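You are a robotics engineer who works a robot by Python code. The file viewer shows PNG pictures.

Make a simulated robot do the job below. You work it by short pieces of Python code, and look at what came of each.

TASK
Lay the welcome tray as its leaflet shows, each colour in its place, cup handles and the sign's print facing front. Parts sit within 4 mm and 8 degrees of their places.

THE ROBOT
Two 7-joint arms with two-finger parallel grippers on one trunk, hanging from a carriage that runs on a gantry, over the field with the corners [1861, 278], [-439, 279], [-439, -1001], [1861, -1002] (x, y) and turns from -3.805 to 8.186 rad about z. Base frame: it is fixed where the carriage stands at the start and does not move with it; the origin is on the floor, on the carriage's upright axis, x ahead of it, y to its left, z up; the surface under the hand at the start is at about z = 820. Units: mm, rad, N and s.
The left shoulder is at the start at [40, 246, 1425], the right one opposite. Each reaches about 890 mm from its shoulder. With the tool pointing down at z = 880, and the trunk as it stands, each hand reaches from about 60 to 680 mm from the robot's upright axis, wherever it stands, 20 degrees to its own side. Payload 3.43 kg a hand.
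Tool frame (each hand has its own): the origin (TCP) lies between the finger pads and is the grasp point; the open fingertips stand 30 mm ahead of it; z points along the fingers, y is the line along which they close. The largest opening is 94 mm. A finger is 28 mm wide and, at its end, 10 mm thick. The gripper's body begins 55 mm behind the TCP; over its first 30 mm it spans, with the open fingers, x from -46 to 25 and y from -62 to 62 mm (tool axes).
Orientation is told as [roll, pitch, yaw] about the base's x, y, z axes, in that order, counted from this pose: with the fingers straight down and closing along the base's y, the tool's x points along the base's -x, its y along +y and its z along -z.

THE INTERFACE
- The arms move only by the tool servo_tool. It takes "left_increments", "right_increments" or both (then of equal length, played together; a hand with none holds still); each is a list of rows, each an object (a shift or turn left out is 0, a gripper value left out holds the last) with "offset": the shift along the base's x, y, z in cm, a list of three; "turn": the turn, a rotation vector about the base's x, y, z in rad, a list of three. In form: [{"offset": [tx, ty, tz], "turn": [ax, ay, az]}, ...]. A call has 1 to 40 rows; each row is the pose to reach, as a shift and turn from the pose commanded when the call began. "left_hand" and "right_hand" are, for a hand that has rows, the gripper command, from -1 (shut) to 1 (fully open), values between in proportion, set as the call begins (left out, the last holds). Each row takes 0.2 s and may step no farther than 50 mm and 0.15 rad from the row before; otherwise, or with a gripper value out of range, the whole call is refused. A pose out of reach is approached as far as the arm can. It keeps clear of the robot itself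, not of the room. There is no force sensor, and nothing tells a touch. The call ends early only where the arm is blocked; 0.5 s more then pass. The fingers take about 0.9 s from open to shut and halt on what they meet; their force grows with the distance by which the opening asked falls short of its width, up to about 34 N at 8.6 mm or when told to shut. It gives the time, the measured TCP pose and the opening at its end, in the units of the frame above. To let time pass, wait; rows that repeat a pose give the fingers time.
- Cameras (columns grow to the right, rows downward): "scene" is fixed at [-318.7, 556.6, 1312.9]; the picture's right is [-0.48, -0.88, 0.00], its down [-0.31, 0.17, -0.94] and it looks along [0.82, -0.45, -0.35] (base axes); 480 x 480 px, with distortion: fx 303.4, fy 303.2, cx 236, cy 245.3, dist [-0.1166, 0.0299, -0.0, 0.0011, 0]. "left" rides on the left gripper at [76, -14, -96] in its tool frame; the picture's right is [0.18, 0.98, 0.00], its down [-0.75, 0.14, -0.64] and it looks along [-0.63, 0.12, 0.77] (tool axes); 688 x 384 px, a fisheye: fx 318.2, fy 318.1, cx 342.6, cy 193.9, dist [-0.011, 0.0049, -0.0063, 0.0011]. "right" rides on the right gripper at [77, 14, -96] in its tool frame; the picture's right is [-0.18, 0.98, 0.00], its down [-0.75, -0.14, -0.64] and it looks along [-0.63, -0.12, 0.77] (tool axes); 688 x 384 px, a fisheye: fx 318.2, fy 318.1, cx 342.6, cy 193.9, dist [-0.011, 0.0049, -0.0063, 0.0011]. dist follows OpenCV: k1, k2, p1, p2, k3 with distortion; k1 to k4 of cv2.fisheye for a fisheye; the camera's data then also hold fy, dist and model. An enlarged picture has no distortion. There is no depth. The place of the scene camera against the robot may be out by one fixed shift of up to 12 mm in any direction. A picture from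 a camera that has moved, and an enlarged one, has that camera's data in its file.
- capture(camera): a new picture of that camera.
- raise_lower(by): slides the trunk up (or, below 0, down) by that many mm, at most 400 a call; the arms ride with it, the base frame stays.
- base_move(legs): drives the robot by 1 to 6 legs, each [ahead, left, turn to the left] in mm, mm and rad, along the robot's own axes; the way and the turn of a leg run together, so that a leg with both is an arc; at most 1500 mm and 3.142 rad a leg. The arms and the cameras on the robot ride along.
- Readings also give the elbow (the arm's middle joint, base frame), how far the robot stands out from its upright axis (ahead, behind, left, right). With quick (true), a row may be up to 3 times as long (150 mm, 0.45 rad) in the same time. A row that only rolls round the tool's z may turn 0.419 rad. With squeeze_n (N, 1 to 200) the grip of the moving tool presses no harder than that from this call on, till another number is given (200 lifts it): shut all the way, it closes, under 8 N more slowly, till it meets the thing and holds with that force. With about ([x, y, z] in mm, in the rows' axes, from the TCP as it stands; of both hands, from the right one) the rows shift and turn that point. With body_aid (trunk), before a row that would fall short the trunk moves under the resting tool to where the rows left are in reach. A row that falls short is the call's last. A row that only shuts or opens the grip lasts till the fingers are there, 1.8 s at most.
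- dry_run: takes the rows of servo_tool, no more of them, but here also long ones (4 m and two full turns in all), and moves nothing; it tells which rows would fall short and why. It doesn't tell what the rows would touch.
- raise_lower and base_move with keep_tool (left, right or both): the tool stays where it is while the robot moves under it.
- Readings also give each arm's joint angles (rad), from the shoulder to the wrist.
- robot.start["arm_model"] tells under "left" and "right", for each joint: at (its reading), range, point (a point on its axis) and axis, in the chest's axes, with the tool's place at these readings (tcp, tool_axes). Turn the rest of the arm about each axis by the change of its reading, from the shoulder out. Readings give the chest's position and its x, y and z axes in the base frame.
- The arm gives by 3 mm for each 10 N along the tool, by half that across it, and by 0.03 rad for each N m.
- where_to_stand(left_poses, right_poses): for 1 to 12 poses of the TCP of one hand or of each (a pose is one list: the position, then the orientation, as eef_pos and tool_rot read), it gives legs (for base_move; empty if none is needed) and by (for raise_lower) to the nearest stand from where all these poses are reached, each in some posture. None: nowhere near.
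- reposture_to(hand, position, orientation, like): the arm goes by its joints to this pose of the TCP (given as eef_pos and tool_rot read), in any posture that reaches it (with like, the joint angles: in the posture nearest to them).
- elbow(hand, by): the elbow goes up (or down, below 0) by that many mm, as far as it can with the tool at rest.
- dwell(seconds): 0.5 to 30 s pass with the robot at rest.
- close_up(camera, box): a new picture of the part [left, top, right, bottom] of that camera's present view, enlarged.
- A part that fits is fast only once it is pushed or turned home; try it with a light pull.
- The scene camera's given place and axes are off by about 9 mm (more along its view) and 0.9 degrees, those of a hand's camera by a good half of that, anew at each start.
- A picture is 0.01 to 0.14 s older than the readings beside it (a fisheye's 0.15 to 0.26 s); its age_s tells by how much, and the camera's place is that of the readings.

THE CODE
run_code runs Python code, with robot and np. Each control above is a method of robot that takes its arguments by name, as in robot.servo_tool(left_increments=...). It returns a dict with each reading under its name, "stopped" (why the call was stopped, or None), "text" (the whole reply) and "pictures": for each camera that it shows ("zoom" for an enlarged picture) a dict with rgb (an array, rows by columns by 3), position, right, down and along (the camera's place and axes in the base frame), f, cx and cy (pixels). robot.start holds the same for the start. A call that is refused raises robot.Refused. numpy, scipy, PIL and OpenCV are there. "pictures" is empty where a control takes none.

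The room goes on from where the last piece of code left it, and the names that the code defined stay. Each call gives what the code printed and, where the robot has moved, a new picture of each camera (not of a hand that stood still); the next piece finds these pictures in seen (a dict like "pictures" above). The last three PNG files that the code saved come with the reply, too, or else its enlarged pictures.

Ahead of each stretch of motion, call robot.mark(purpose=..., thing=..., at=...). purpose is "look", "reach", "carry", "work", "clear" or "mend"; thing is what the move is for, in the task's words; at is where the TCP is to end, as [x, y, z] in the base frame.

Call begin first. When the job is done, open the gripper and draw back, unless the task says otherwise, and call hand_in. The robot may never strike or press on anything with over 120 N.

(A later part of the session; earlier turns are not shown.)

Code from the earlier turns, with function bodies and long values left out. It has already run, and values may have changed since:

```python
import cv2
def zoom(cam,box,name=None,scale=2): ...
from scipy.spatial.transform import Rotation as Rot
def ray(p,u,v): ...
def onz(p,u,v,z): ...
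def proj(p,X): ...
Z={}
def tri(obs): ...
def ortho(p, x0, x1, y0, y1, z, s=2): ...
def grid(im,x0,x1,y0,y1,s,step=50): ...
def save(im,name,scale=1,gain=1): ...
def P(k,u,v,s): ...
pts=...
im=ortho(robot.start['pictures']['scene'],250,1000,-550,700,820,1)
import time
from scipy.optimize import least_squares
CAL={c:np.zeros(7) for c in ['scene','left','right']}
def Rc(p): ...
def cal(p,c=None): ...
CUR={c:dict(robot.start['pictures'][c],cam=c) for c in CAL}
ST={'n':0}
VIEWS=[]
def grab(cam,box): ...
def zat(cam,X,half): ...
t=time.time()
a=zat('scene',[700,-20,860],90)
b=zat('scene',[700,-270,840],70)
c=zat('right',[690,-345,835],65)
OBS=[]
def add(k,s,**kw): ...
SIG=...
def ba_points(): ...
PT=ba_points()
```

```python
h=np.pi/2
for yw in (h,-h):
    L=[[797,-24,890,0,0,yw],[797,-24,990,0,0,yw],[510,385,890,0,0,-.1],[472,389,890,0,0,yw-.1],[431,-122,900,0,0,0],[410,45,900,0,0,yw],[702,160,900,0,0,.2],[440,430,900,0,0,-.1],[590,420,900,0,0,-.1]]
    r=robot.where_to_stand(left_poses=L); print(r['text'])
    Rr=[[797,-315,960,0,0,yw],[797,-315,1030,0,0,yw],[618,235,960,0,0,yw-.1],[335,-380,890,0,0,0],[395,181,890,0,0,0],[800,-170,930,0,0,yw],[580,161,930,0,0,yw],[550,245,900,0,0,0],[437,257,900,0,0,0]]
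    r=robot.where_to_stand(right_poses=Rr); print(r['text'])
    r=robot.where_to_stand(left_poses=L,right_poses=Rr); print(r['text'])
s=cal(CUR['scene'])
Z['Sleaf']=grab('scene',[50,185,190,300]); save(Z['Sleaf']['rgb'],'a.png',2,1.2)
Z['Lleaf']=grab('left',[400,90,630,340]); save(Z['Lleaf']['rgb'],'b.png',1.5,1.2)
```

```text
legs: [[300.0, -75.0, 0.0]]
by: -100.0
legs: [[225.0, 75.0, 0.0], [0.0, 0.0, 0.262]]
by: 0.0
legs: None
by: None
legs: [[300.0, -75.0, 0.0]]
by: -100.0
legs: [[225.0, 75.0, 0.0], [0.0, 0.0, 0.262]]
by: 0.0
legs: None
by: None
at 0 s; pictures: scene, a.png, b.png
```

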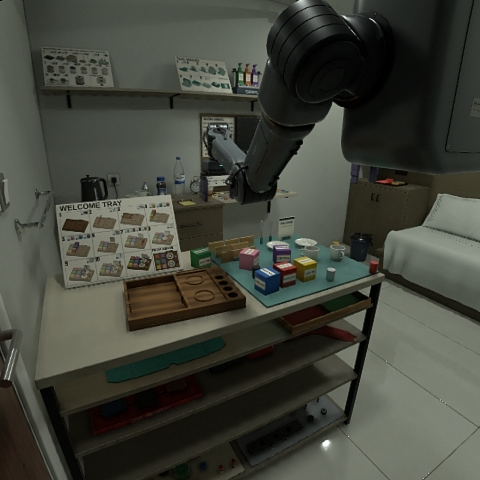

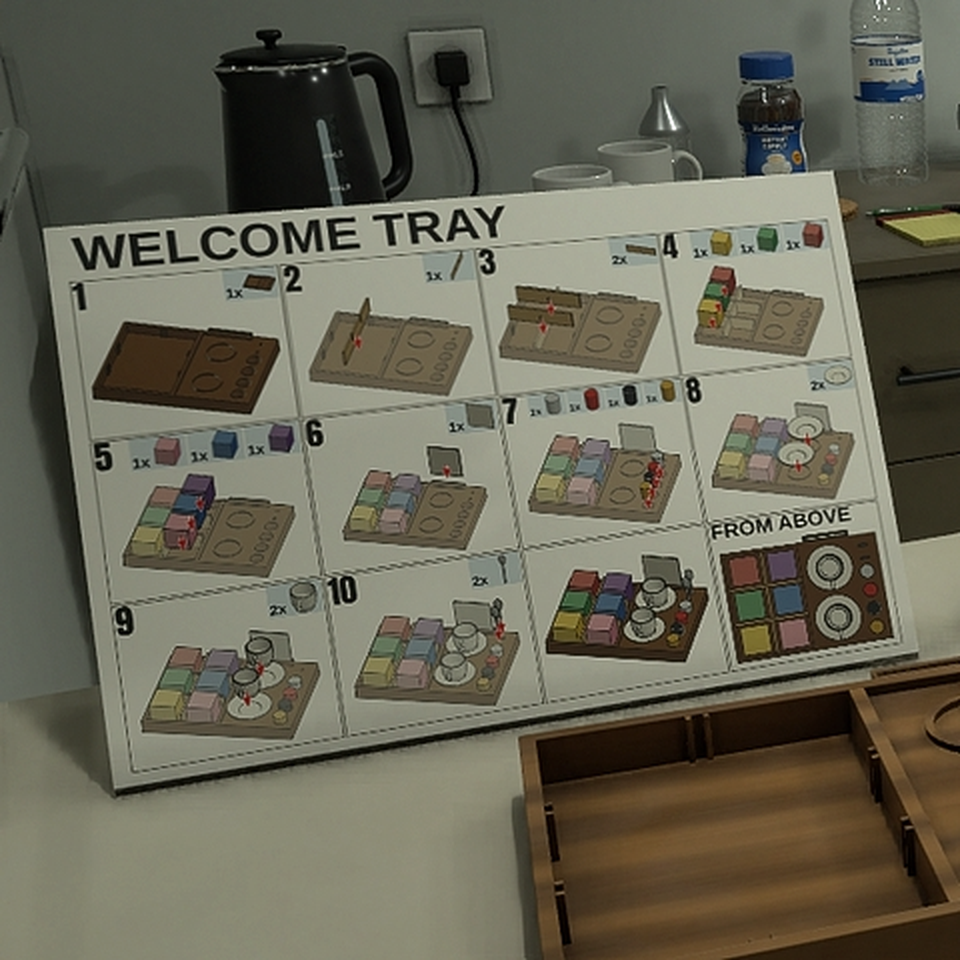

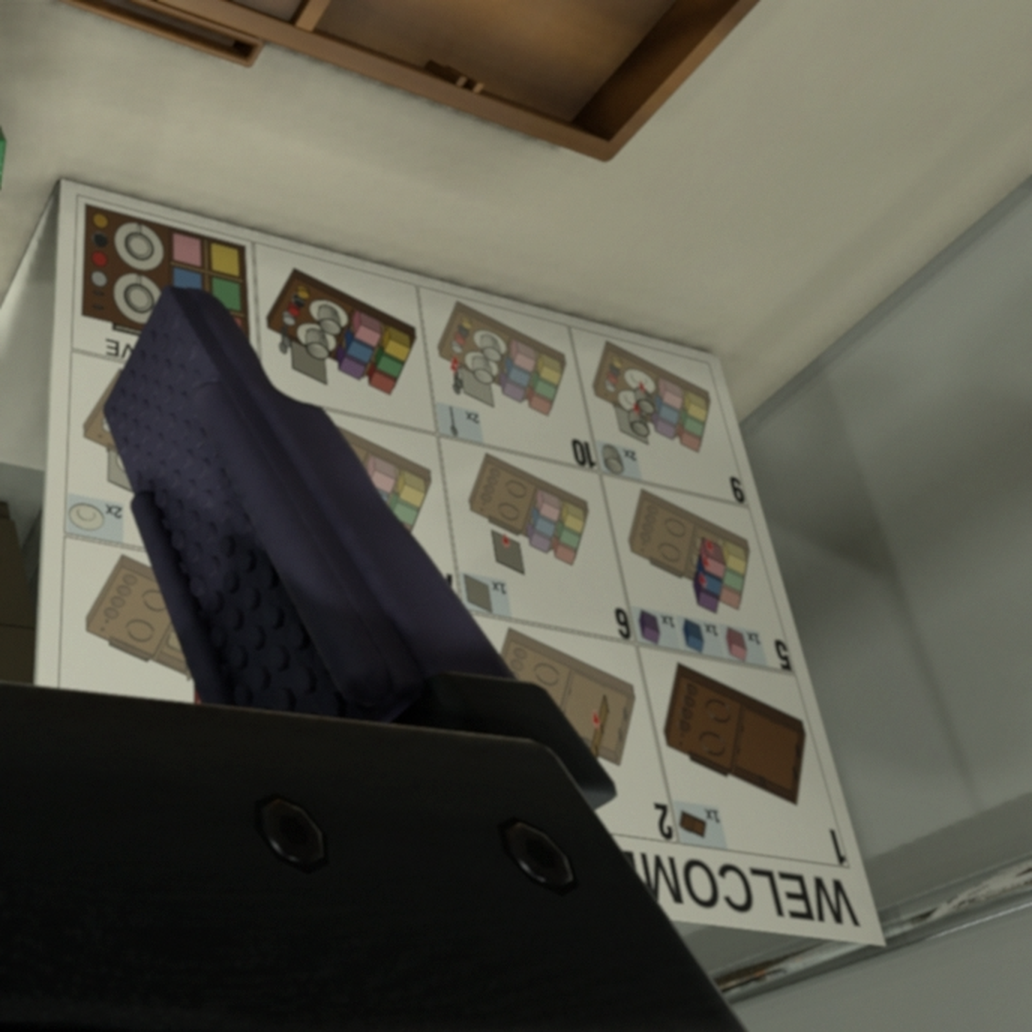

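```python
add('Sleaf',2,lTL=(44,228),lBL=(114,789),lBR=(918,652),lg1=(484,395))
add('Lleaf',1.5,lTL=(885,945),lBL=(713,354),lBR=(62,180))
OBS[:]=[o for o in OBS if o[0]!='lg1']
PT=ba_points()
for k in ['lTL','lBL','lBR','tFL','d3BR']: print(k,np.round(PT[k],1))
AM=robot.start['arm_model']
R0=np.diag([-1.,1,-1])
def RT(rpy): return Rot.from_euler('xyz',rpy).as_matrix()@R0
def fk(hand,q,full=False):
    m=AM[hand]; R=np.eye(3); t=np.zeros(3); ps=[]; ax=[]
    for i in range(7):
        a=np.array(m['axis'][i]); a=a/np.linalg.norm(a); p=np.array(m['point'][i])
        ps.append(R@p+t); ax.append(R@a)
        Ri=Rot.from_rotvec(a*(q[i]-m['at'][i])).as_matrix()
        t=R@(p-Ri@p)+t; R=R@Ri
    x=R@np.array(m['tcp'])+t; Rt=R@np.array(m['tool_axes']).T
    return (x,Rt,np.array(ps),np.array(ax)) if full else (x,Rt)
def ik(hand,x,Rt,q0,it=60):
    lo,hi=np.array(AM[hand]['range']).T; q=np.array(q0,float)
    for k in range(it):
        p,R,ps,ax=fk(hand,q,True)
        e=np.r_[x-p,200*Rot.from_matrix(Rt@R.T).as_rotvec()]
        J=np.vstack([np.cross(ax,p-ps).T,200*ax.T])
        if np.linalg.norm(e)<.3 and k>10: break
        Jp=J.T@np.linalg.inv(J@J.T+100*np.eye(6))
        g=-((q-(lo+hi)/2)/((hi-lo)/2))**5*0.1
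        dq=Jp@e+(np.eye(7)-Jp@J)@g*(k<it-15)
        dq*=min(1,.3/np.abs(dq).max()); q=np.clip(q+dq,lo+.03,hi-.03)
    p,R,ps,ax=fk(hand,q,True)
    return q,np.linalg.norm(np.r_[x-p,200*Rot.from_matrix(Rt@R.T).as_rotvec()]),np.minimum(q-lo,hi-q),ps
def check(hand,poses,chest,head=0,q0=None,verbose=True):
    q=np.array(AM[hand]['at'] if q0 is None else q0); Rb=Rot.from_euler('z',head).as_matrix(); out=[]
    for P_ in poses:
        q,e,mg,ps=ik(hand,Rb.T@(np.array(P_[:3])-chest),Rb.T@RT(P_[3:]),q)
        out.append((e,mg.min()))
        if verbose: print(np.round(P_,2),'err %.1f'%e,'margin %.2f j%d'%(mg.min(),mg.argmin()+1),np.round(q,2),np.round(Rb@ps[3]+chest))
    return out
for ch in ([250,-50,1425],[300,-75,1325]):
  for yw in (h,-h):
    L=[[797,-24,990,0,0,yw],[797,-24,890,0,0,yw],[510,385,990,0,0,-.1],[510,385,890,0,0,-.1],[738,0,890,0,0,yw],[472,389,890,0,0,yw-.1],[431,-122,900,0,0,0],[410,45,900,0,0,yw],[702,160,900,0,0,.2],[440,430,900,0,0,-.1],[590,420,900,0,0,-.1]]
    print(ch); check('left',L,np.array(ch))
```

```text
scene [ 1.1454 -4.8427 13.1247  0.0066 -0.0044 -0.0051  0.0001]
left [ 0.4229  0.1185  3.0291  0.0008  0.     -0.0023 -0.0001]
right [-0.5017 -0.74   -3.3947 -0.0001  0.0032  0.0038 -0.0002]
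rms 0.2616571248134846 0.8542958444119612
lTL [ 879.5  632.3 1094.3]
lBL [733.8 643.2 835.7]
lBR [702.8 230.9 836.6]
tFL [402.3 484.9 865.2]
d3BR [ 794.5 -133.5  840.3]
[250, -50, 1425]
[797.   -24.   990.     0.     0.     1.57] err 0.0 margin 0.22 j2 [ 0.5  -0.18 -0.49  1.21  0.49 -1.76  1.61] [ 474.  120. 1149.]
[797.   -24.   890.     0.     0.     1.57] err 0.0 margin 0.14 j2 [ 0.49 -0.26 -0.36  0.91  0.41 -1.45  1.6 ] [ 469.   98. 1153.]
[510.  385.  990.    0.    0.   -0.1] err 0.0 margin 0.10 j6 [-0.19 -0.19  0.72  2.18 -0.05 -1.91 -0.79] [ 248.  151. 1090.]
[510.  385.  890.    0.    0.   -0.1] err 0.0 margin 0.20 j2 [-0.23 -0.2   0.69  1.93 -0.02 -1.62 -0.8 ] [ 235.  149. 1093.]
[738.     0.   890.     0.     0.     1.57] err 0.0 margin 0.21 j2 [ 0.31 -0.19 -0.48  1.19  0.8  -1.54  1.28] [ 417.  117. 1120.]
[472.   389.   890.     0.     0.     1.47] err 0.0 margin 0.27 j2 [-0.31 -0.13  0.52  1.95  0.82 -1.63  0.11] [ 212.  167. 1095.]
[ 431 -122  900    0    0    0] err 0.0 margin 0.32 j6 [ 0.03  0.13 -1.33  1.78  0.56 -1.68  0.78] [ 307.  209. 1085.]
[410.    45.   900.     0.     0.     1.57] err 0.0 margin 0.37 j5 [-0.13  0.51 -1.27  2.11  1.09 -1.6   1.79] [ 260.  335. 1116.]
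[702.  160.  900.    0.    0.    0.2] err 0.0 margin 0.34 j6 [ 0.08  0.02 -0.2   1.59  0.42 -1.66 -0.02] [ 347.  198. 1090.]
[440.  430.  900.    0.    0.   -0.1] err 0.0 margin 0.14 j2 [-0.22 -0.26  0.89  1.98  0.22 -1.64 -1.24] [ 235.  133. 1095.]
[590.  420.  900.    0.    0.   -0.1] err 0.0 margin 0.33 j6 [-0.06 -0.    0.56  1.72  0.28 -1.67 -0.94] [ 296.  212. 1085.]
[250, -50, 1425]
[797.   -24.   990.     0.     0.    -1.57] err 0.0 margin 0.15 j2 [ 0.53 -0.25 -0.13  1.14 -0.82 -1.77 -0.52] [ 482.  110. 1158.]
[797.   -24.   890.     0.     0.    -1.57] err 0.0 margin 0.28 j2 [ 0.61 -0.12 -0.4   0.81 -0.73 -1.37 -0.45] [ 506.  143. 1168.]
[510.  385.  990.    0.    0.   -0.1] err 0.1 margin 0.07 j2 [-0.02 -0.33  0.96  2.17 -0.5  -1.93 -0.61] [ 300.  111. 1096.]
[510.  385.  890.    0.    0.   -0.1] err 0.0 margin 0.16 j2 [-0.17 -0.24  0.85  1.91 -0.51 -1.63 -0.47] [ 255.  139. 1092.]
[738.     0.   890.     0.     0.    -1.57] err 0.0 margin 0.31 j2 [ 0.34 -0.09 -0.3   1.2  -0.76 -1.55 -0.5 ] [ 432.  156. 1118.]
[472.   389.   890.     0.     0.    -1.67] err 0.1 margin 0.09 j2 [-0.05 -0.31  1.17  1.91 -1.11 -1.66 -1.75] [ 287.  120. 1093.]
[ 431 -122  900    0    0    0] err 0.0 margin 0.33 j6 [-0.09  0.1  -1.06  1.8  -0.28 -1.67  1.35] [ 275.  203. 1085.]
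[410.    45.   900.     0.     0.    -1.57] err 0.0 margin 0.39 j4 [-0.48  0.27 -0.5   2.12 -0.91 -1.58 -0.1 ] [ 163.  274. 1119.]
[702.  160.  900.    0.    0.    0.2] err 0.0 margin 0.35 j6 [ 0.06 -0.02 -0.03  1.6  -0.22 -1.66  0.45] [ 342.  188. 1089.]
[440.  430.  900.    0.    0.   -0.1] err 0.0 margin 0.08 j2 [-0.09 -0.32  1.17  1.97 -0.51 -1.65 -0.78] [ 273.  117. 1094.]
[590.  420.  900.    0.    0.   -0.1] err 0.0 margin 0.33 j6 [-0.   -0.06  0.76  1.71 -0.41 -1.68 -0.45] [ 311.  197. 1085.]
[300, -75, 1325]
[797.   -24.   990.     0.     0.     1.57] err 33.3 margin 0.03 j6 [ 0.43 -0.09 -0.49  1.66  0.25 -1.98  1.83] [ 506.  127. 1031.]
[797.   -24.   890.     0.     0.     1.57] err 0.0 margin 0.16 j6 [ 0.33 -0.09 -0.49  1.49  0.3  -1.84  1.77] [ 476.  126. 1017.]
[510.  385.  990.    0.    0.   -0.1] err 73.7 margin 0.03 j6 [-0.21 -0.06  0.8   2.42  0.18 -1.98 -1.03] [291. 175. 988.]
[510.  385.  890.    0.    0.   -0.1] err 0.0 margin 0.11 j6 [-0.3  -0.16  0.73  2.22  0.27 -1.9  -1.1 ] [262. 138. 996.]
[738.     0.   890.     0.     0.     1.57] err 0.0 margin 0.09 j6 [ 0.21  0.04 -0.59  1.73  0.46 -1.91  1.71] [435. 169. 998.]
[472.   389.   890.     0.     0.     1.47] err 0.0 margin 0.07 j6 [-0.5   0.01  0.56  2.24  0.85 -1.93  0.16] [ 201.  192. 1015.]
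[ 431 -122  900    0    0    0] err 0.1 margin 0.06 j6 [-0.17  0.16 -1.14  2.15 -0.24 -1.95  1.36] [296. 197. 989.]
[410.    45.   900.     0.     0.     1.57] err 14.1 margin 0.03 j4 [-0.17  0.78 -1.25  2.48  0.35 -1.74  2.57] [ 306.  388. 1065.]
[702.  160.  900.    0.    0.    0.2] err 0.3 margin 0.03 j6 [ 0.    0.22 -0.28  1.98  0.56 -1.98 -0.03] [371. 236. 992.]
[440.  430.  900.    0.    0.   -0.1] err 0.1 margin 0.03 j6 [-0.44 -0.04  0.78  2.21  0.77 -1.98 -1.57] [ 216.  181. 1008.]
[590.  420.  900.    0.    0.   -0.1] err 0.2 margin 0.03 j6 [-0.18  0.14  0.54  2.01  0.55 -1.98 -1.13] [306. 233. 992.]
[300, -75, 1325]
[797.   -24.   990.     0.     0.    -1.57] err 31.2 margin 0.03 j6 [ 0.39 -0.17 -0.36  1.67 -0.02 -1.98 -1.16] [ 494.  104. 1029.]
[797.   -24.   890.     0.     0.    -1.57] err 0.0 margin 0.17 j6 [ 0.31 -0.13 -0.39  1.5   0.02 -1.84 -1.18] [ 469.  117. 1015.]
[510.  385.  990.    0.    0.   -0.1] err 74.3 margin 0.03 j6 [-0.25 -0.02  0.76  2.42  0.25 -1.98 -1.04] [279. 187. 991.]
[510.  385.  890.    0.    0.   -0.1] err 0.0 margin 0.10 j6 [-0.32 -0.13  0.7   2.22  0.34 -1.9  -1.13] [255. 146. 997.]
[738.     0.   890.     0.     0.    -1.57] err 0.0 margin 0.11 j6 [ 0.12 -0.1  -0.34  1.75 -0.15 -1.9  -1.08] [411. 128. 995.]
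[472.   389.   890.     0.     0.    -1.67] err 0.1 margin 0.12 j2 [-0.27 -0.29  0.91  2.27  0.14 -1.88 -2.74] [ 270.   99. 1000.]
[ 431 -122  900    0    0    0] err 0.2 margin 0.05 j6 [-0.23  0.12 -1.06  2.15 -0.39 -1.96  1.42] [277. 186. 991.]
[410.    45.   900.     0.     0.    -1.57] err 14.3 margin 0.03 j4 [-0.62  0.53 -0.68  2.48 -0.28 -1.73 -0.45] [ 185.  325. 1064.]
[702.  160.  900.    0.    0.    0.2] err 0.0 margin 0.05 j6 [-0.03  0.14 -0.18  1.99  0.34 -1.96  0.07] [362. 211. 988.]
[440.  430.  900.    0.    0.   -0.1] err 0.0 margin 0.05 j6 [-0.37 -0.12  0.87  2.22  0.58 -1.95 -1.5 ] [ 238.  155. 1001.]
[590.  420.  900.    0.    0.   -0.1] err 0.0 margin 0.04 j6 [-0.17  0.11  0.57  2.01  0.48 -1.97 -1.1 ] [310. 225. 990.]
at 0 s; pictures: none, as the robot has not moved
```

```python
STATE={'r':robot.start}; LOG=[]
def after(r):
    STATE['r']=r; ST['n']+=1
    for c,p in r['pictures'].items():
        if c in CUR: CUR[c]=dict(p,cam=c)
    LOG.append((ST['n'],{k:v for k,v in r.items() if k not in('pictures','text')},{c:{k:v for k,v in p.items() if k!='rgb'} for c,p in r['pictures'].items()}))
    if r['stopped']: print('STOPPED',r['stopped'])
def refresh(*cams):
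    for c in cams or ('left','right'):
        CUR[c]=dict(robot.capture(camera=c)['pictures'][c],cam=c)
# sharp tiles from the start, for calibration
for X,hf in [([510,380,860],125),([480,220,860],125),([700,160,880],60),([760,430,900],170)]: zat('left',X,hf)
for X,hf in [([520,400,860],85),([420,400,860],95),([610,390,860],85),([560,230,860],85),([430,230,860],85),([430,-40,880],130),([580,-60,880],130),([800,-250,900],120),([520,-300,870],130),([360,-300,860],140),([750,-20,860],125),([700,160,870],70)]: zat('scene',X,hf)
for X,hf in [([560,-130,890],60),([460,-100,890],90),([600,10,890],70),([740,0,870],110),([520,-300,880],110),([800,-310,900],90)]: zat('right',X,hf)
print(len(VIEWS))
robot.mark(purpose='reach',thing='long divider',at=[881,63,1125])
r=robot.base_move(legs=[[250,-50,0]]); after(r); print(r['text'])
```

```text
33
time: 2.1
left_eef_pos: [876.3, 67.8, 1126.5]
left_tool_rot: [0.0, 0.001, 0.004]
left_finger_gap: 94.0
left_joint angles: [0.771, -0.188, -0.059, 1.175, -0.239, -1.97, 0.396]
left_elbow: [536.0, 132.2, 1210.4]
right_eef_pos: [710.1, -463.5, 1176.9]
right_tool_rot: [0.001, -0.001, 0.004]
right_finger_gap: 94.0
right_joint angles: [-0.733, 2.278, 0.384, 1.831, -0.981, 0.37, 2.335]
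right_elbow: [460.5, -542.8, 1577.0]
trunk travel left (down, up): [-658.0, 123.0]
robot x, y, heading: [244.4, -46.4, 0.009]
stands out: [682.0, 94.0, 313.0, 580.0]
chest position: [244.9, -49.1, 1425.5]
chest axes: [[1.0, 0.0047, 0.0001], [-0.0047, 1.0, 0.0], [-0.0001, 0.0, 1.0]]
at 2 s; pictures: scene, right, left, 051_zoom.png, 052_zoom.png, 053_zoom.png
```

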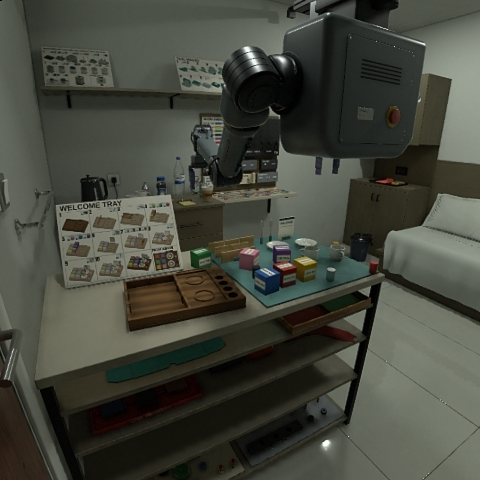

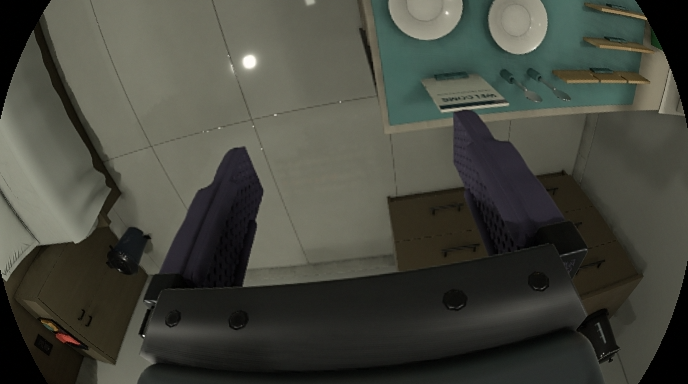

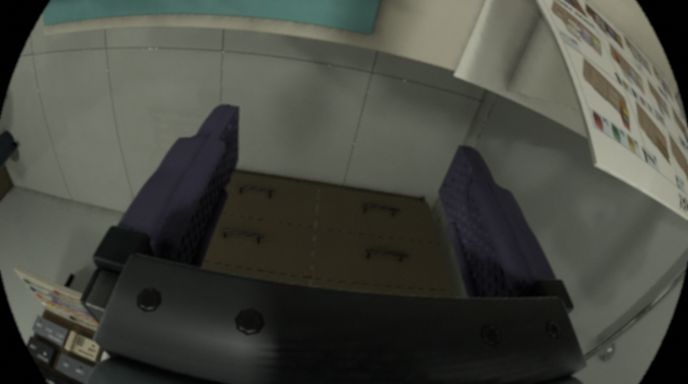

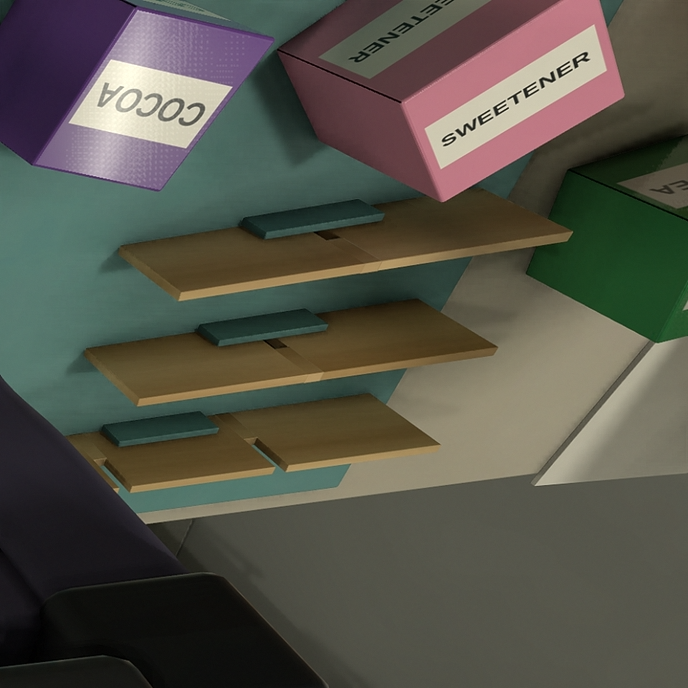

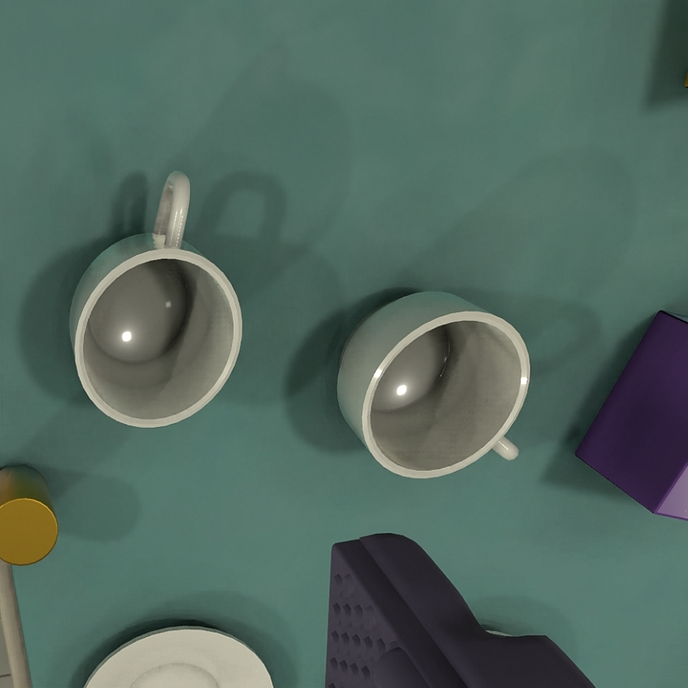

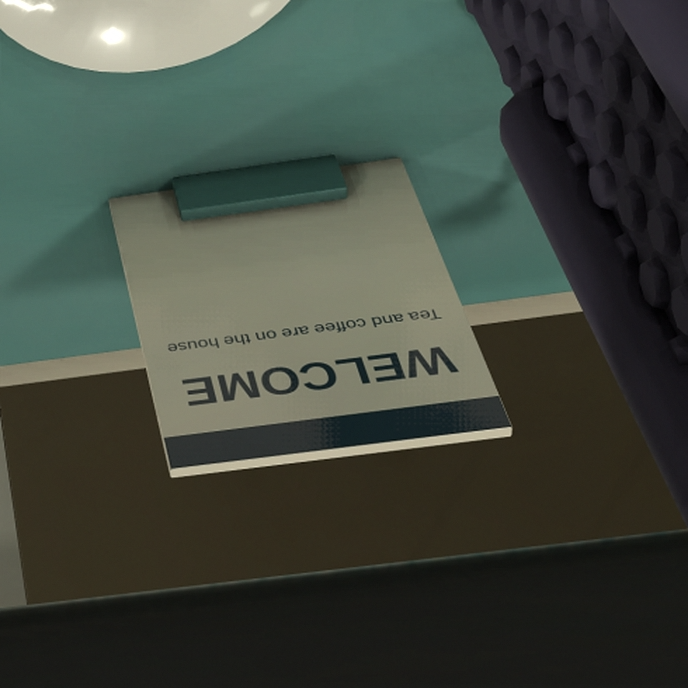

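```python
def mounts():
    for hand in('left','right'):
        for st,r,pc in [(0,robot.start,robot.start['pictures'])]+LOG:
            if hand in pc:
                R=RT(r[hand+'_tool_rot']); p=pc[hand]
                print(hand,st,np.round(R.T@(p['position']-np.array(r[hand+'_eef_pos'])),2),np.round(Rot.from_matrix(R.T@Rc(p)).as_rotvec(),4))
mounts()
for X,hf in [([700,-270,850],120),([800,-260,900],110),([780,0,870],110)]: zat('right',X,hf)
grab('left',[480,0,688,200]); grab('left',[200,0,420,60])
def pose(hand):
    r=STATE['r']; return np.array(r[hand+'_eef_pos'],float),RT(r[hand+'_tool_rot'])
def yawR(yaw): return RT([0,0,yaw])
def path(hand,wps,v=200.,w=.6,blend=35.,start=None,ease=True):
    """rows through waypoints [(pos,R or None)], corners rounded, eased speed; v mm/s, w rad/s"""
    p0,Rs=pose(hand) if start is None else start
    Ps=[p0]+[np.array(a[0],float) for a in wps]; Rr=[Rs]
    for a in wps: Rr.append(Rr[-1] if a[1] is None else a[1])
    D=[];Q=[]
    for i in range(len(Ps)-1):
        rv=Rot.from_matrix(Rr[i+1]@Rr[i].T).as_rotvec()
        L=max(np.linalg.norm(Ps[i+1]-Ps[i]),np.linalg.norm(rv)*v/w,1e-3); n=max(2,int(np.ceil(L)))
        for s in np.arange(n)/n:
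            D.append(Ps[i]+s*(Ps[i+1]-Ps[i])); Q.append(Rot.from_matrix(Rot.from_rotvec(rv*s).as_matrix()@Rr[i]).as_quat())
    D.append(Ps[-1]); Q.append(Rot.from_matrix(Rr[-1]).as_quat()); D=np.array(D); Q=np.array(Q)
    for i in range(1,len(Q)):
        if Q[i]@Q[i-1]<0: Q[i]=-Q[i]
    n=len(D)
    if len(wps)>1 and blend>0:
        D2=D.copy(); Q2=Q.copy()
        for i in range(n):
            k=int(min(blend,i,n-1-i)); D2[i]=D[i-k:i+k+1].mean(0); Q2[i]=Q[i-k:i+k+1].mean(0)
        D,Q=D2,Q2
    N=max(1,int(np.ceil((n-1)/(v*.2))))
    if ease and N>=3:
        wt=np.r_[.55,np.ones(N-1),.6,.25]
    else: wt=np.ones(N)
    idx=np.round(np.cumsum(wt)/wt.sum()*(n-1)).astype(int)
    return [{'offset':[float(a) for a in (D[i]-p0)/10],'turn':[float(a) for a in Rot.from_matrix(Rot.from_quat(Q[i]).as_matrix()@Rs.T).as_rotvec()]} for i in idx]
def gcmd(mm): return float(np.clip(2*mm/94-1,-1,1))
def rep(hand):
    r=STATE['r']; print('t',r['time'],hand,r[hand+'_eef_pos'],r[hand+'_tool_rot'],'gap',r[hand+'_finger_gap'],'q',r[hand+'_joint angles'],'elbow',r[hand+'_elbow'])
def go(hand,wps,grip=None,dry=False,hold=0,extra={},**kw):
    rows=path(hand,wps,**kw); rows+= [rows[-1]]*hold
    if dry:
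        print(len(rows),robot.dry_run(**{hand+'_increments':rows})['text']); return
    a={hand+'_increments':rows}; a.update(extra)
    if grip is not None: a[hand+'_hand']=-1. if grip=='shut' else gcmd(grip)
    r=robot.servo_tool(**a); after(r); rep(hand)
    if 'short' in r['text'] or r['stopped']: print(r['text'])
    return r
go('left',[([797,-24,965],yawR(h))],dry=True)
save(VIEWS[-5]['rgb'],'a.png',1.3)
```

```text
left 0 [ 75.17 -15.55 -96.42] [-0.5814 -0.4834  1.3229]
right 0 [ 75.78  14.67 -96.21] [-0.5064 -0.6105  1.6767]
16 every row is in reach
at 2 s; pictures: scene, a.png
```

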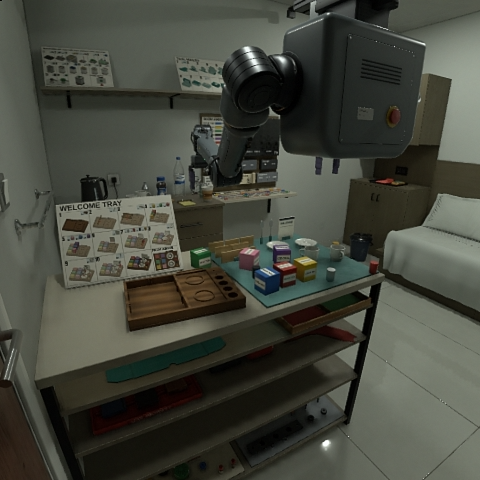

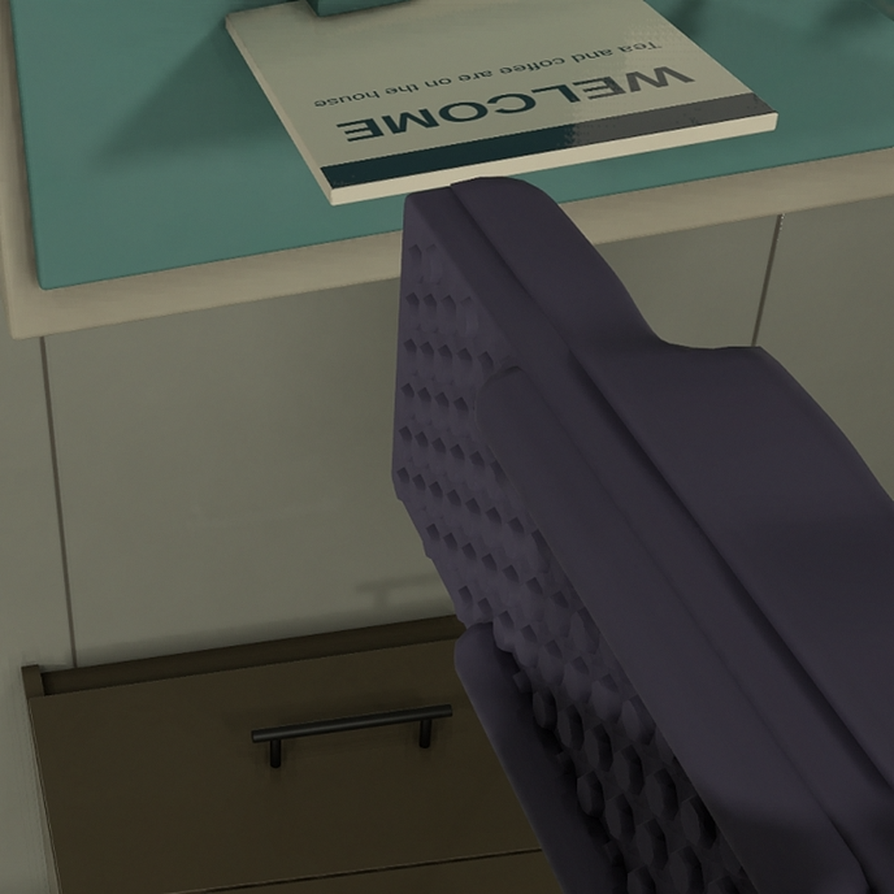

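```python
def after(r):
    STATE['r']=r; ST['n']+=1; pc={}
    for c in ('left','right'):
        rr=robot.capture(camera=c); CUR[c]=dict(rr['pictures'][c],cam=c); pc[c]={k:v for k,v in CUR[c].items() if k!='rgb'}
    LOG.append((ST['n'],{k:v for k,v in r.items() if k not in('pictures','text')},pc))
    if r['stopped']: print('STOPPED',r['stopped'])
rr=robot.capture(camera='left'); print(rr['text'], rr.keys())
refresh(); LOG[-1][2].update({c:{k:v for k,v in CUR[c].items() if k!='rgb'} for c in('left','right')})
for X,hf in [([700,-270,850],120),([800,-200,900],70),([780,0,870],110),([800,-320,900],70)]: zat('right',X,hf)
robot.mark(purpose='reach',thing='long divider',at=[797,-24,965])
r=go('left',[([797,-24,965],yawR(h))],grip=36)
print(r['text'])
mounts()
```

```text
taken dict_keys(['stopped', 'text', 'taken', 'pictures'])
t 5.5 left [798.4, -24.3, 965.9] [0.001, -0.001, 1.571] gap 36.0 q [0.517, -0.22, -0.464, 1.101, 0.522, -1.672, 1.553] elbow [472.8, 110.9, 1156.1]
time: 5.5
left_eef_pos: [798.4, -24.3, 965.9]
left_tool_rot: [0.001, -0.001, 1.571]
left_finger_gap: 36.0
left_joint angles: [0.517, -0.22, -0.464, 1.101, 0.522, -1.672, 1.553]
left_elbow: [472.8, 110.9, 1156.1]
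right_eef_pos: [710.6, -463.7, 1176.9]
right_tool_rot: [0.001, -0.001, 0.004]
right_finger_gap: 94.0
right_joint angles: [-0.733, 2.278, 0.384, 1.831, -0.981, 0.37, 2.335]
right_elbow: [463.0, -544.9, 1576.4]
left joints allow a turn about the tool's z of: [6.283, -1.047]
trunk travel left (down, up): [-658.0, 123.0]
robot x, y, heading: [243.2, -49.6, 0.001]
stands out: [601.0, 94.0, 315.0, 580.0]
chest position: [244.3, -50.2, 1425.1]
chest axes: [[1.0, 0.0047, 0.0], [-0.0047, 1.0, -0.0001], [0.0, 0.0001, 1.0]]
left 0 [ 75.17 -15.55 -96.42] [-0.5814 -0.4834  1.3229]
left 1 [ 75.66 -15.3  -95.52] [-0.5816 -0.4839  1.3241]
left 2 [ 76.31 -14.59 -94.19] [-0.5812 -0.4834  1.3249]
right 0 [ 75.78  14.67 -96.21] [-0.5064 -0.6105  1.6767]
right 1 [ 76.24  16.9  -96.46] [-0.5028 -0.6095  1.675 ]
right 2 [ 75.04  16.3  -96.36] [-0.504  -0.608   1.6767]
at 6 s; pictures: scene, left, 067_zoom.png, 068_zoom.png, 069_zoom.png
```

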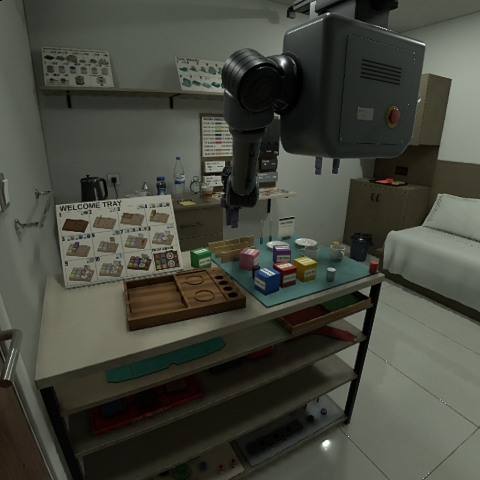

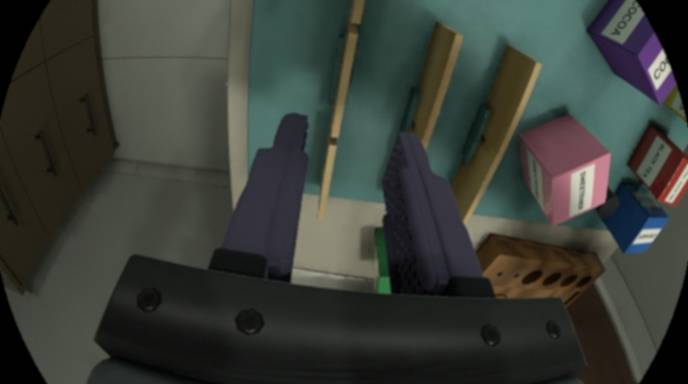

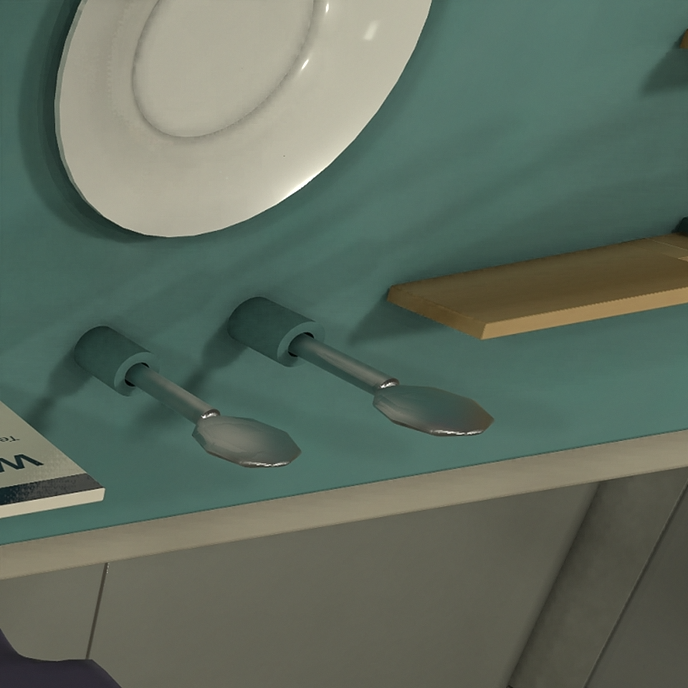

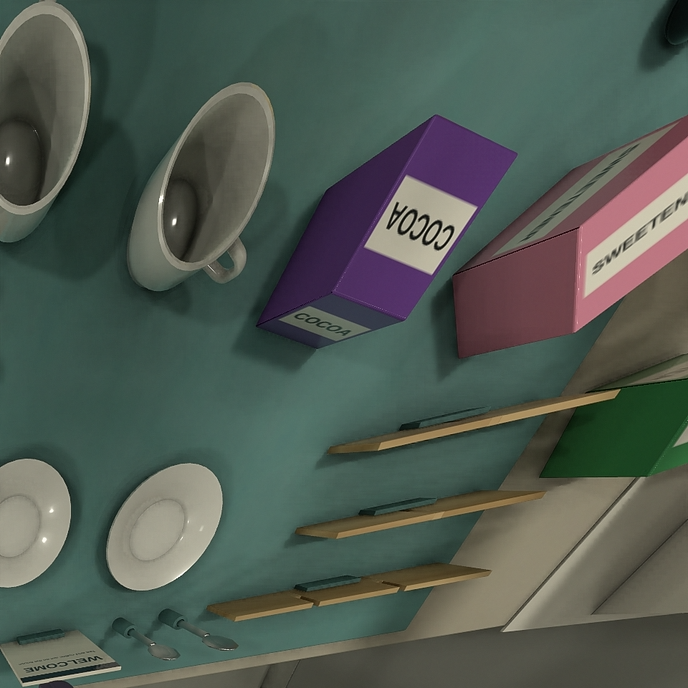

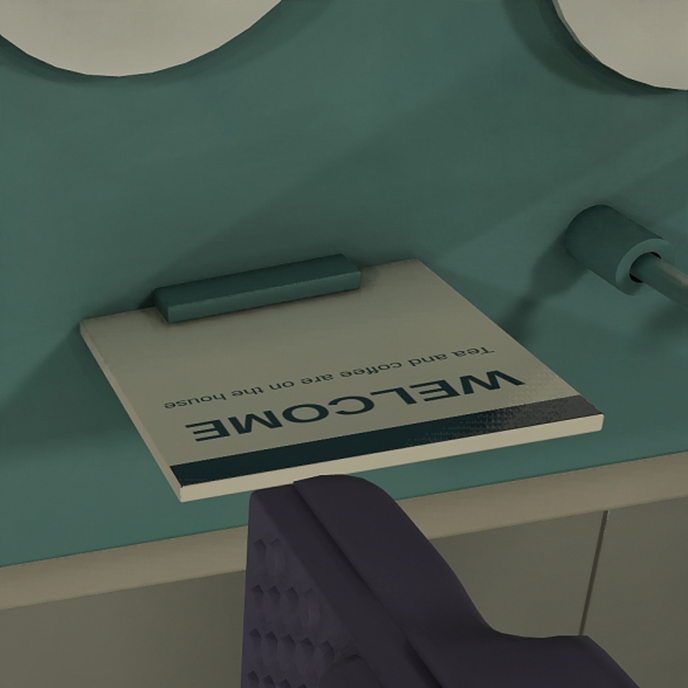

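```python
for st,r,pc in LOG: print(st,pc['right']['position'],pc['right']['right'],pc['right']['along'])
print(CUR['left']['position'],CUR['left']['right'],CUR['left']['down'],CUR['left']['along'],CUR['left']['age_s'])
Z['L2a']=zat('left',[[797,-100,880],[797,90,880],[676,-70,880],[676,80,880]],25)
Z['L2b']=zat('left',[[600,0,900],[560,160,865],[400,180,865]],40)
Z['L2c']=zat('left',[[580,-120,900]],50)
print(Z['L2a']['position'],Z['L2a']['age_s'])
for k,n in zip(['L2a','L2b','L2c'],'abc'): save(Z[k]['rgb'],n+'.png',2 if n!='c' else 1,1.3); print(Z[k]['f'])
```

```text
1 [ 633.7 -447.  1273.3] [ 0.1794  0.9838 -0.0013] [ 0.6311 -0.1161 -0.767 ]
2 [ 635.4 -447.8 1273.2] [0.1803 0.9836 0.0007] [ 0.6309 -0.1151 -0.7673]
[ 813.1 -100.7 1060. ] [-0.9829 -0.1842  0.0001] [-0.1408  0.7517  0.6442] [-0.1188  0.6333 -0.7648] 0.254
[ 813.1 -100.7 1060. ] 0.254
517.6
888.6
362.0
at 6 s; pictures: a.png, b.png, c.png
```

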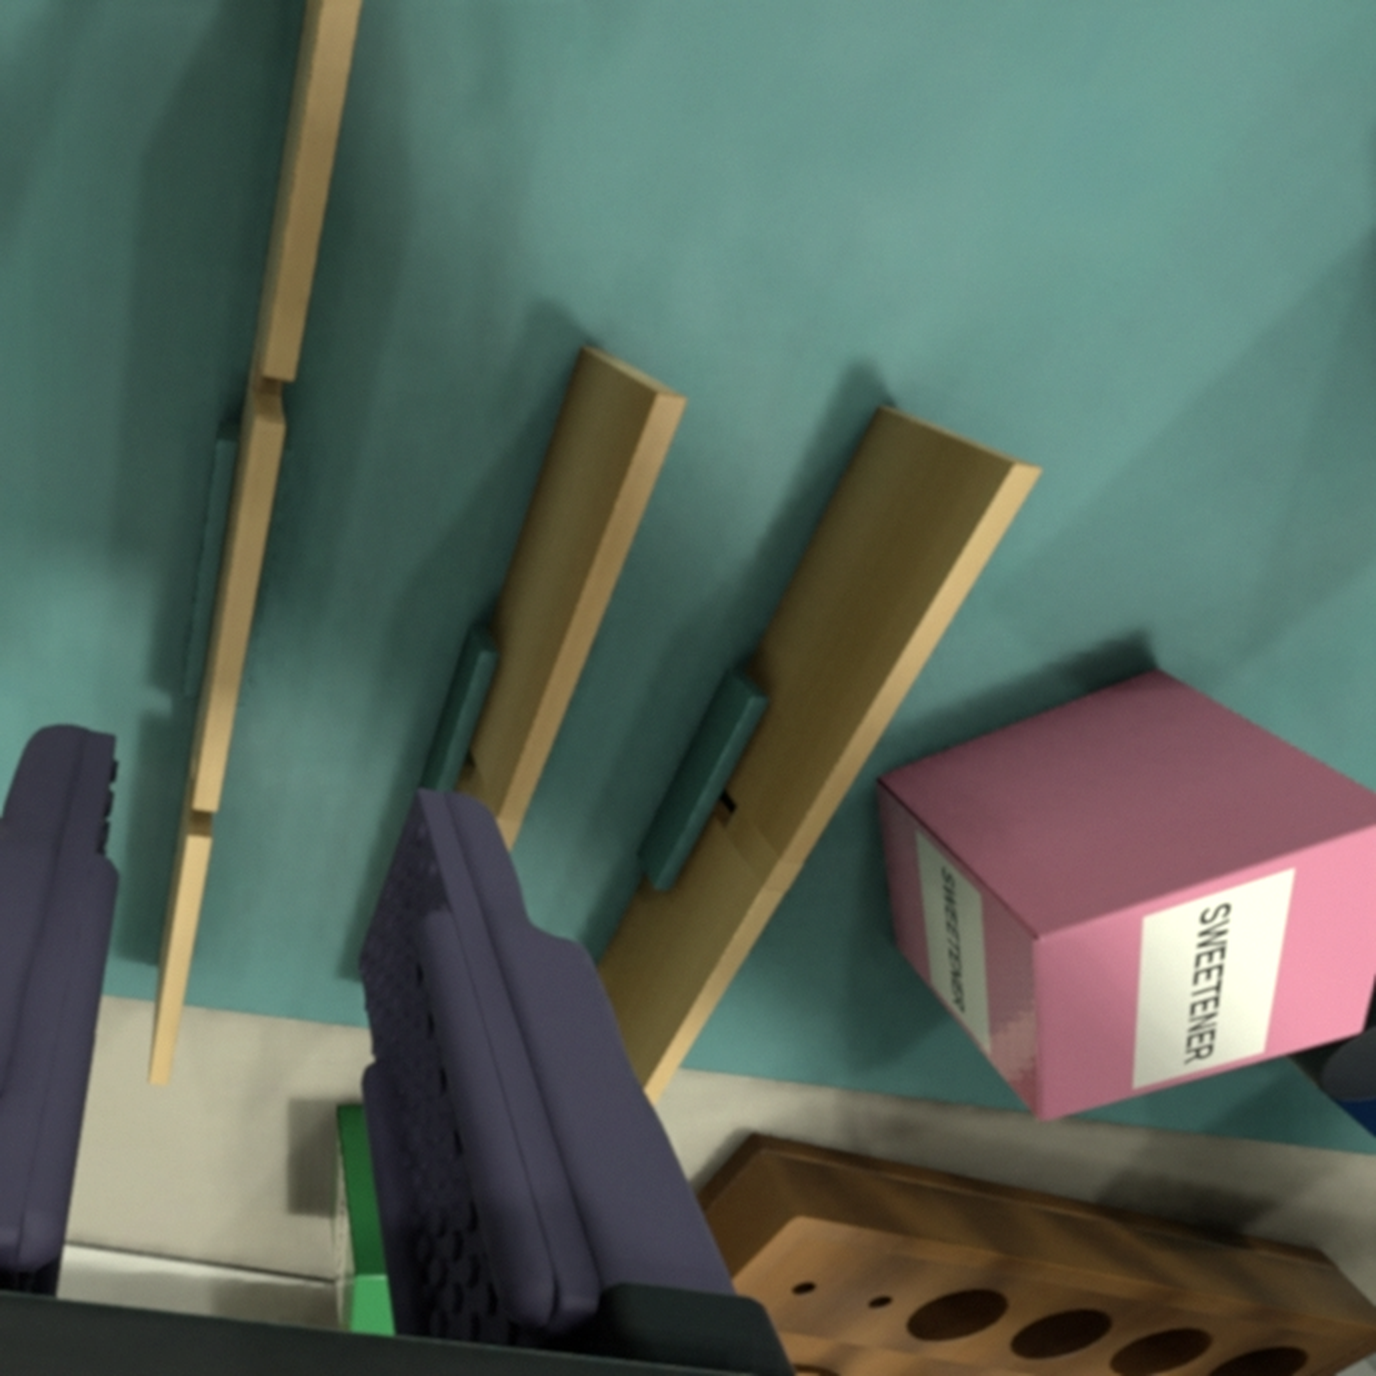

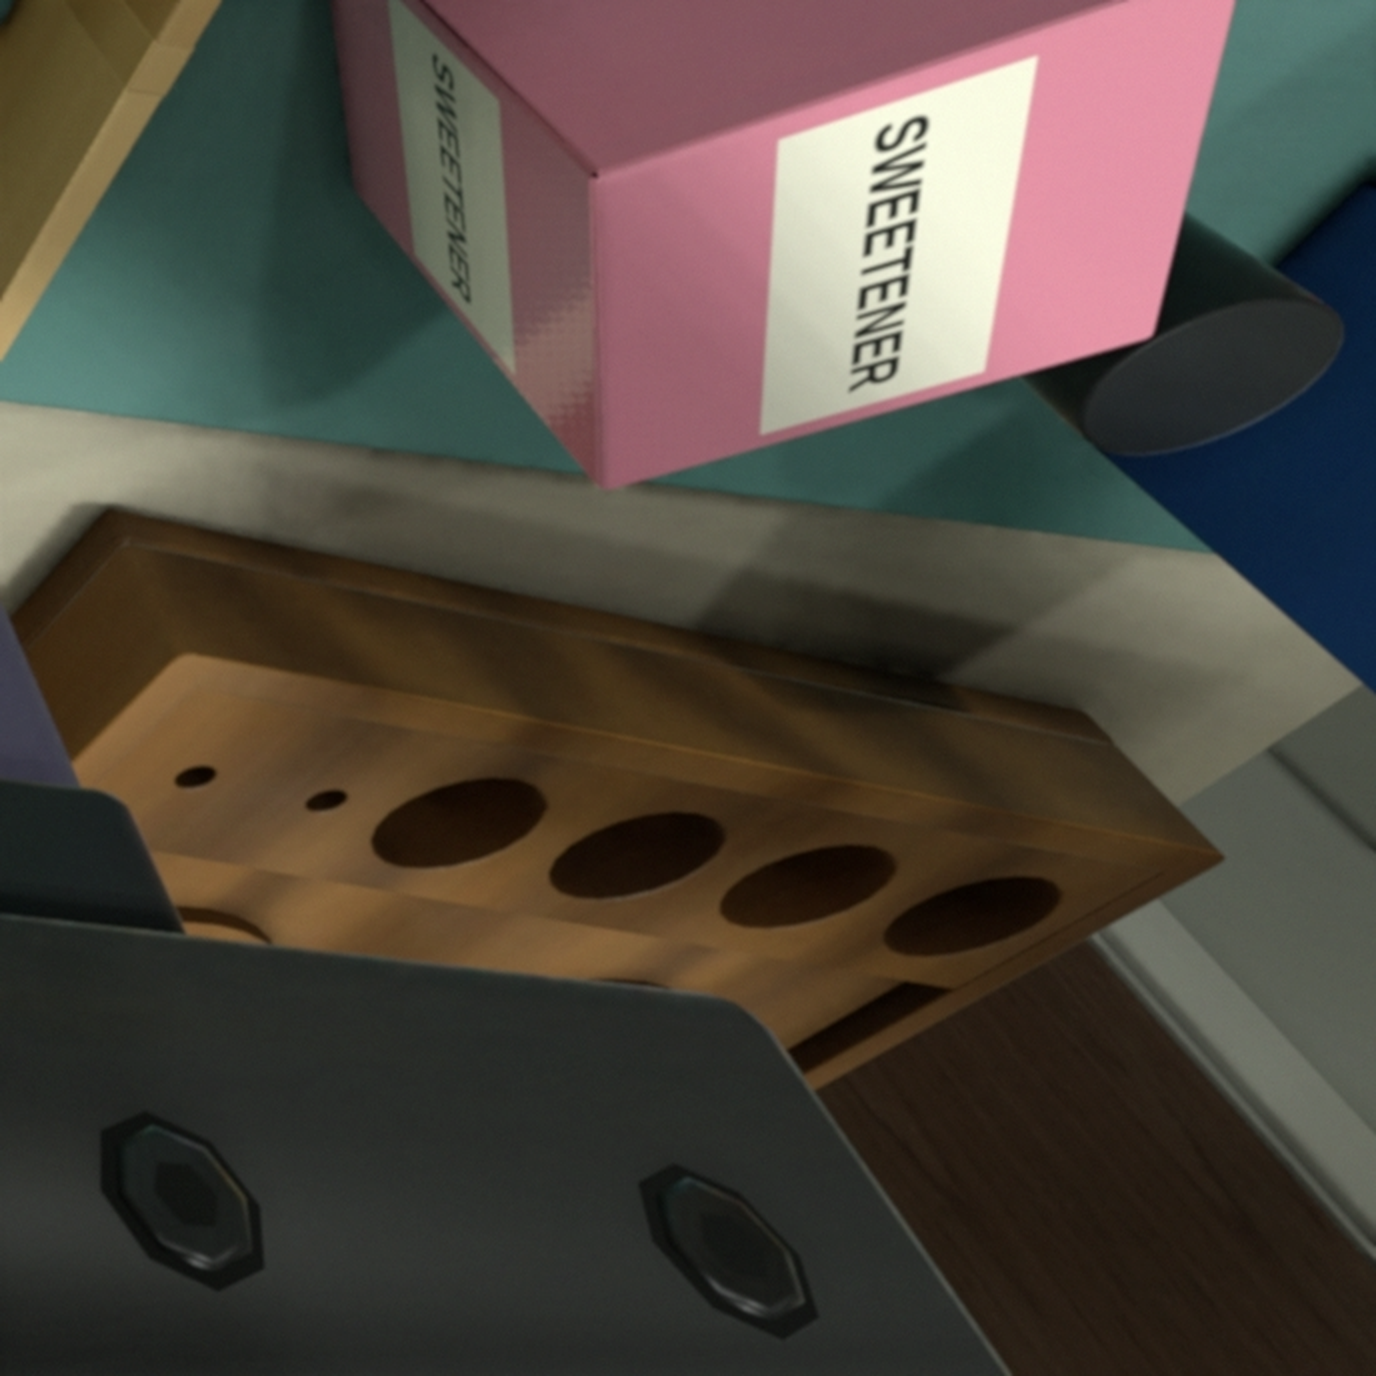

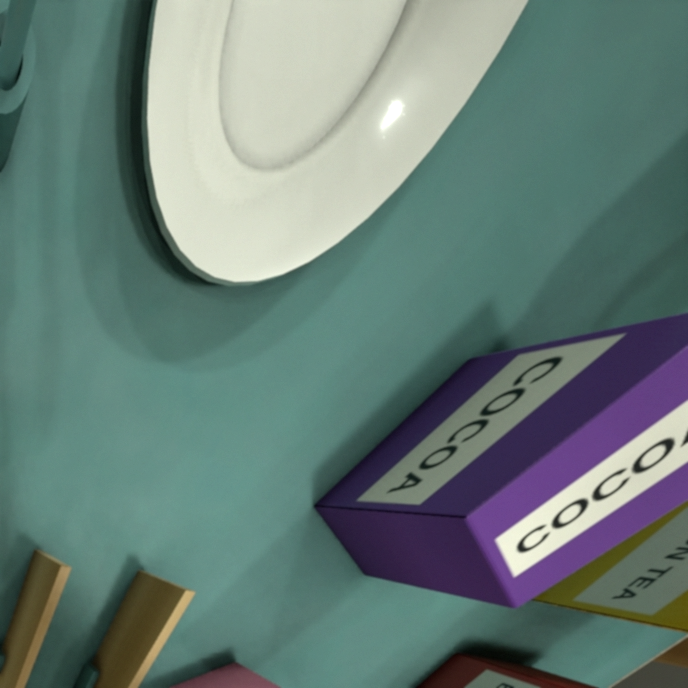

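```python
add('L2a',2,d2TR=(686,400),d1TR=(1041,469),d3TL=(166,1084),h1=(803,1288),h2=(880,1301))
add('L2b',2,pB=(598,177),pL=(607,490),pF=(1153,336),h1=(195,776),h2=(326,800),p1=(460,823),p2=(638,856),tBR=(186,654),tFR=(1224,857))
add('S_tray',3,tFR=(1397,731))
add('L2c',1,cBL=(468,516),cFL=(515,607))
PT=ba_points()
for k in ['tFL','tBL','tBR','tFR','h1','h2','p1','p2','d3TL','d3TR','d3BR','d1TL','d1TR','d1BR','pB','mFL']: print(k,np.round(PT[k],1))
c=(PT['tFL']+PT['tBL']+PT['tBR']+PT['tFR'])/4
e=(PT['tFL']+PT['tBL']-PT['tBR']-PT['tFR'])/2; ty=np.arctan2(-e[0],e[1]); print(c,ty,np.linalg.norm(e),np.linalg.norm(PT['tFL']-PT['tBL']),np.linalg.norm(PT['tFR']-PT['tBR']))
def Rz(a): return Rot.from_euler('z',a).as_matrix()
def orthoF(views,o,R,x0,x1,y0,y1,z,s=4,step=10,gr=True):
    xs=x1-(np.arange(int((x1-x0)*s))+.0)/s; ys=y1-(np.arange(int((y1-y0)*s))+.0)/s
    XX,YY=np.meshgrid(xs,ys,indexing='ij'); W=np.stack([XX.ravel(),YY.ravel(),np.full(XX.size,z)],1)@R.T+o
    out=np.zeros(XX.shape+(3,),'uint8')
    for p in sorted(views,key=lambda p:p['f']):
        q=camof(p); uv=proj(q,W).astype('float32'); H_,W_=p['rgb'].shape[:2]
        ok=((uv[:,0]>1)&(uv[:,0]<W_-2)&(uv[:,1]>1)&(uv[:,1]<H_-2)&((W-q['position'])@q['along']>0)).reshape(XX.shape)
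        im=cv2.remap(p['rgb'],uv[:,0].reshape(XX.shape),uv[:,1].reshape(XX.shape),cv2.INTER_CUBIC); out[ok]=im[ok]
    return out
camof=cal
vs=[p for p in VIEWS if p['cam']=='left' and p['st']==0]
im=orthoF(vs,c,Rz(ty),-130,145,-180,180,0,4); save(grid(np.clip(im*1.7,0,255).astype('uint8'),-130,145,-180,180,4,20),'a.png')
```

```text
scene [  4.9516 -22.7551  21.2288  -0.0103  -0.0078   0.0014   0.0001]
left [-9.4062  2.4942  4.3776 -0.0015  0.0052  0.012   0.026 ]
right [-1.7432  0.5327  0.5201  0.002  -0.0078  0.01   -0.    ]
rms 0.6958824613303644 3.3352172945592065
tFL [413.2 481.8 866.7]
tBL [648.8 456.6 864.6]
tBR [607.9 124.4 862.2]
tFR [375.1 147.9 863.9]
h1 [588.9 156.8 862.6]
h2 [560.4 159.7 862.7]
p1 [530.8 163.1 862.8]
p2 [489.1 167.6 863. ]
d3TL [802.7  81.5 880.5]
d3TR [ 802.2 -138.   876.1]
d3BR [ 803.3 -137.6  830.3]
d1TL [685.3  78.3 879. ]
d1TR [684.  -75.5 876.6]
d1BR [684.7 -74.4 831.5]
pB [645.4  -3.5 897.8]
mFL [679.5 176.8 891.7]
[511.25924055 302.67507817 864.33320092] -0.11817336818425904 335.45195613413887 236.92213811425466 234.04158184006252
at 6 s; pictures: a.png
```

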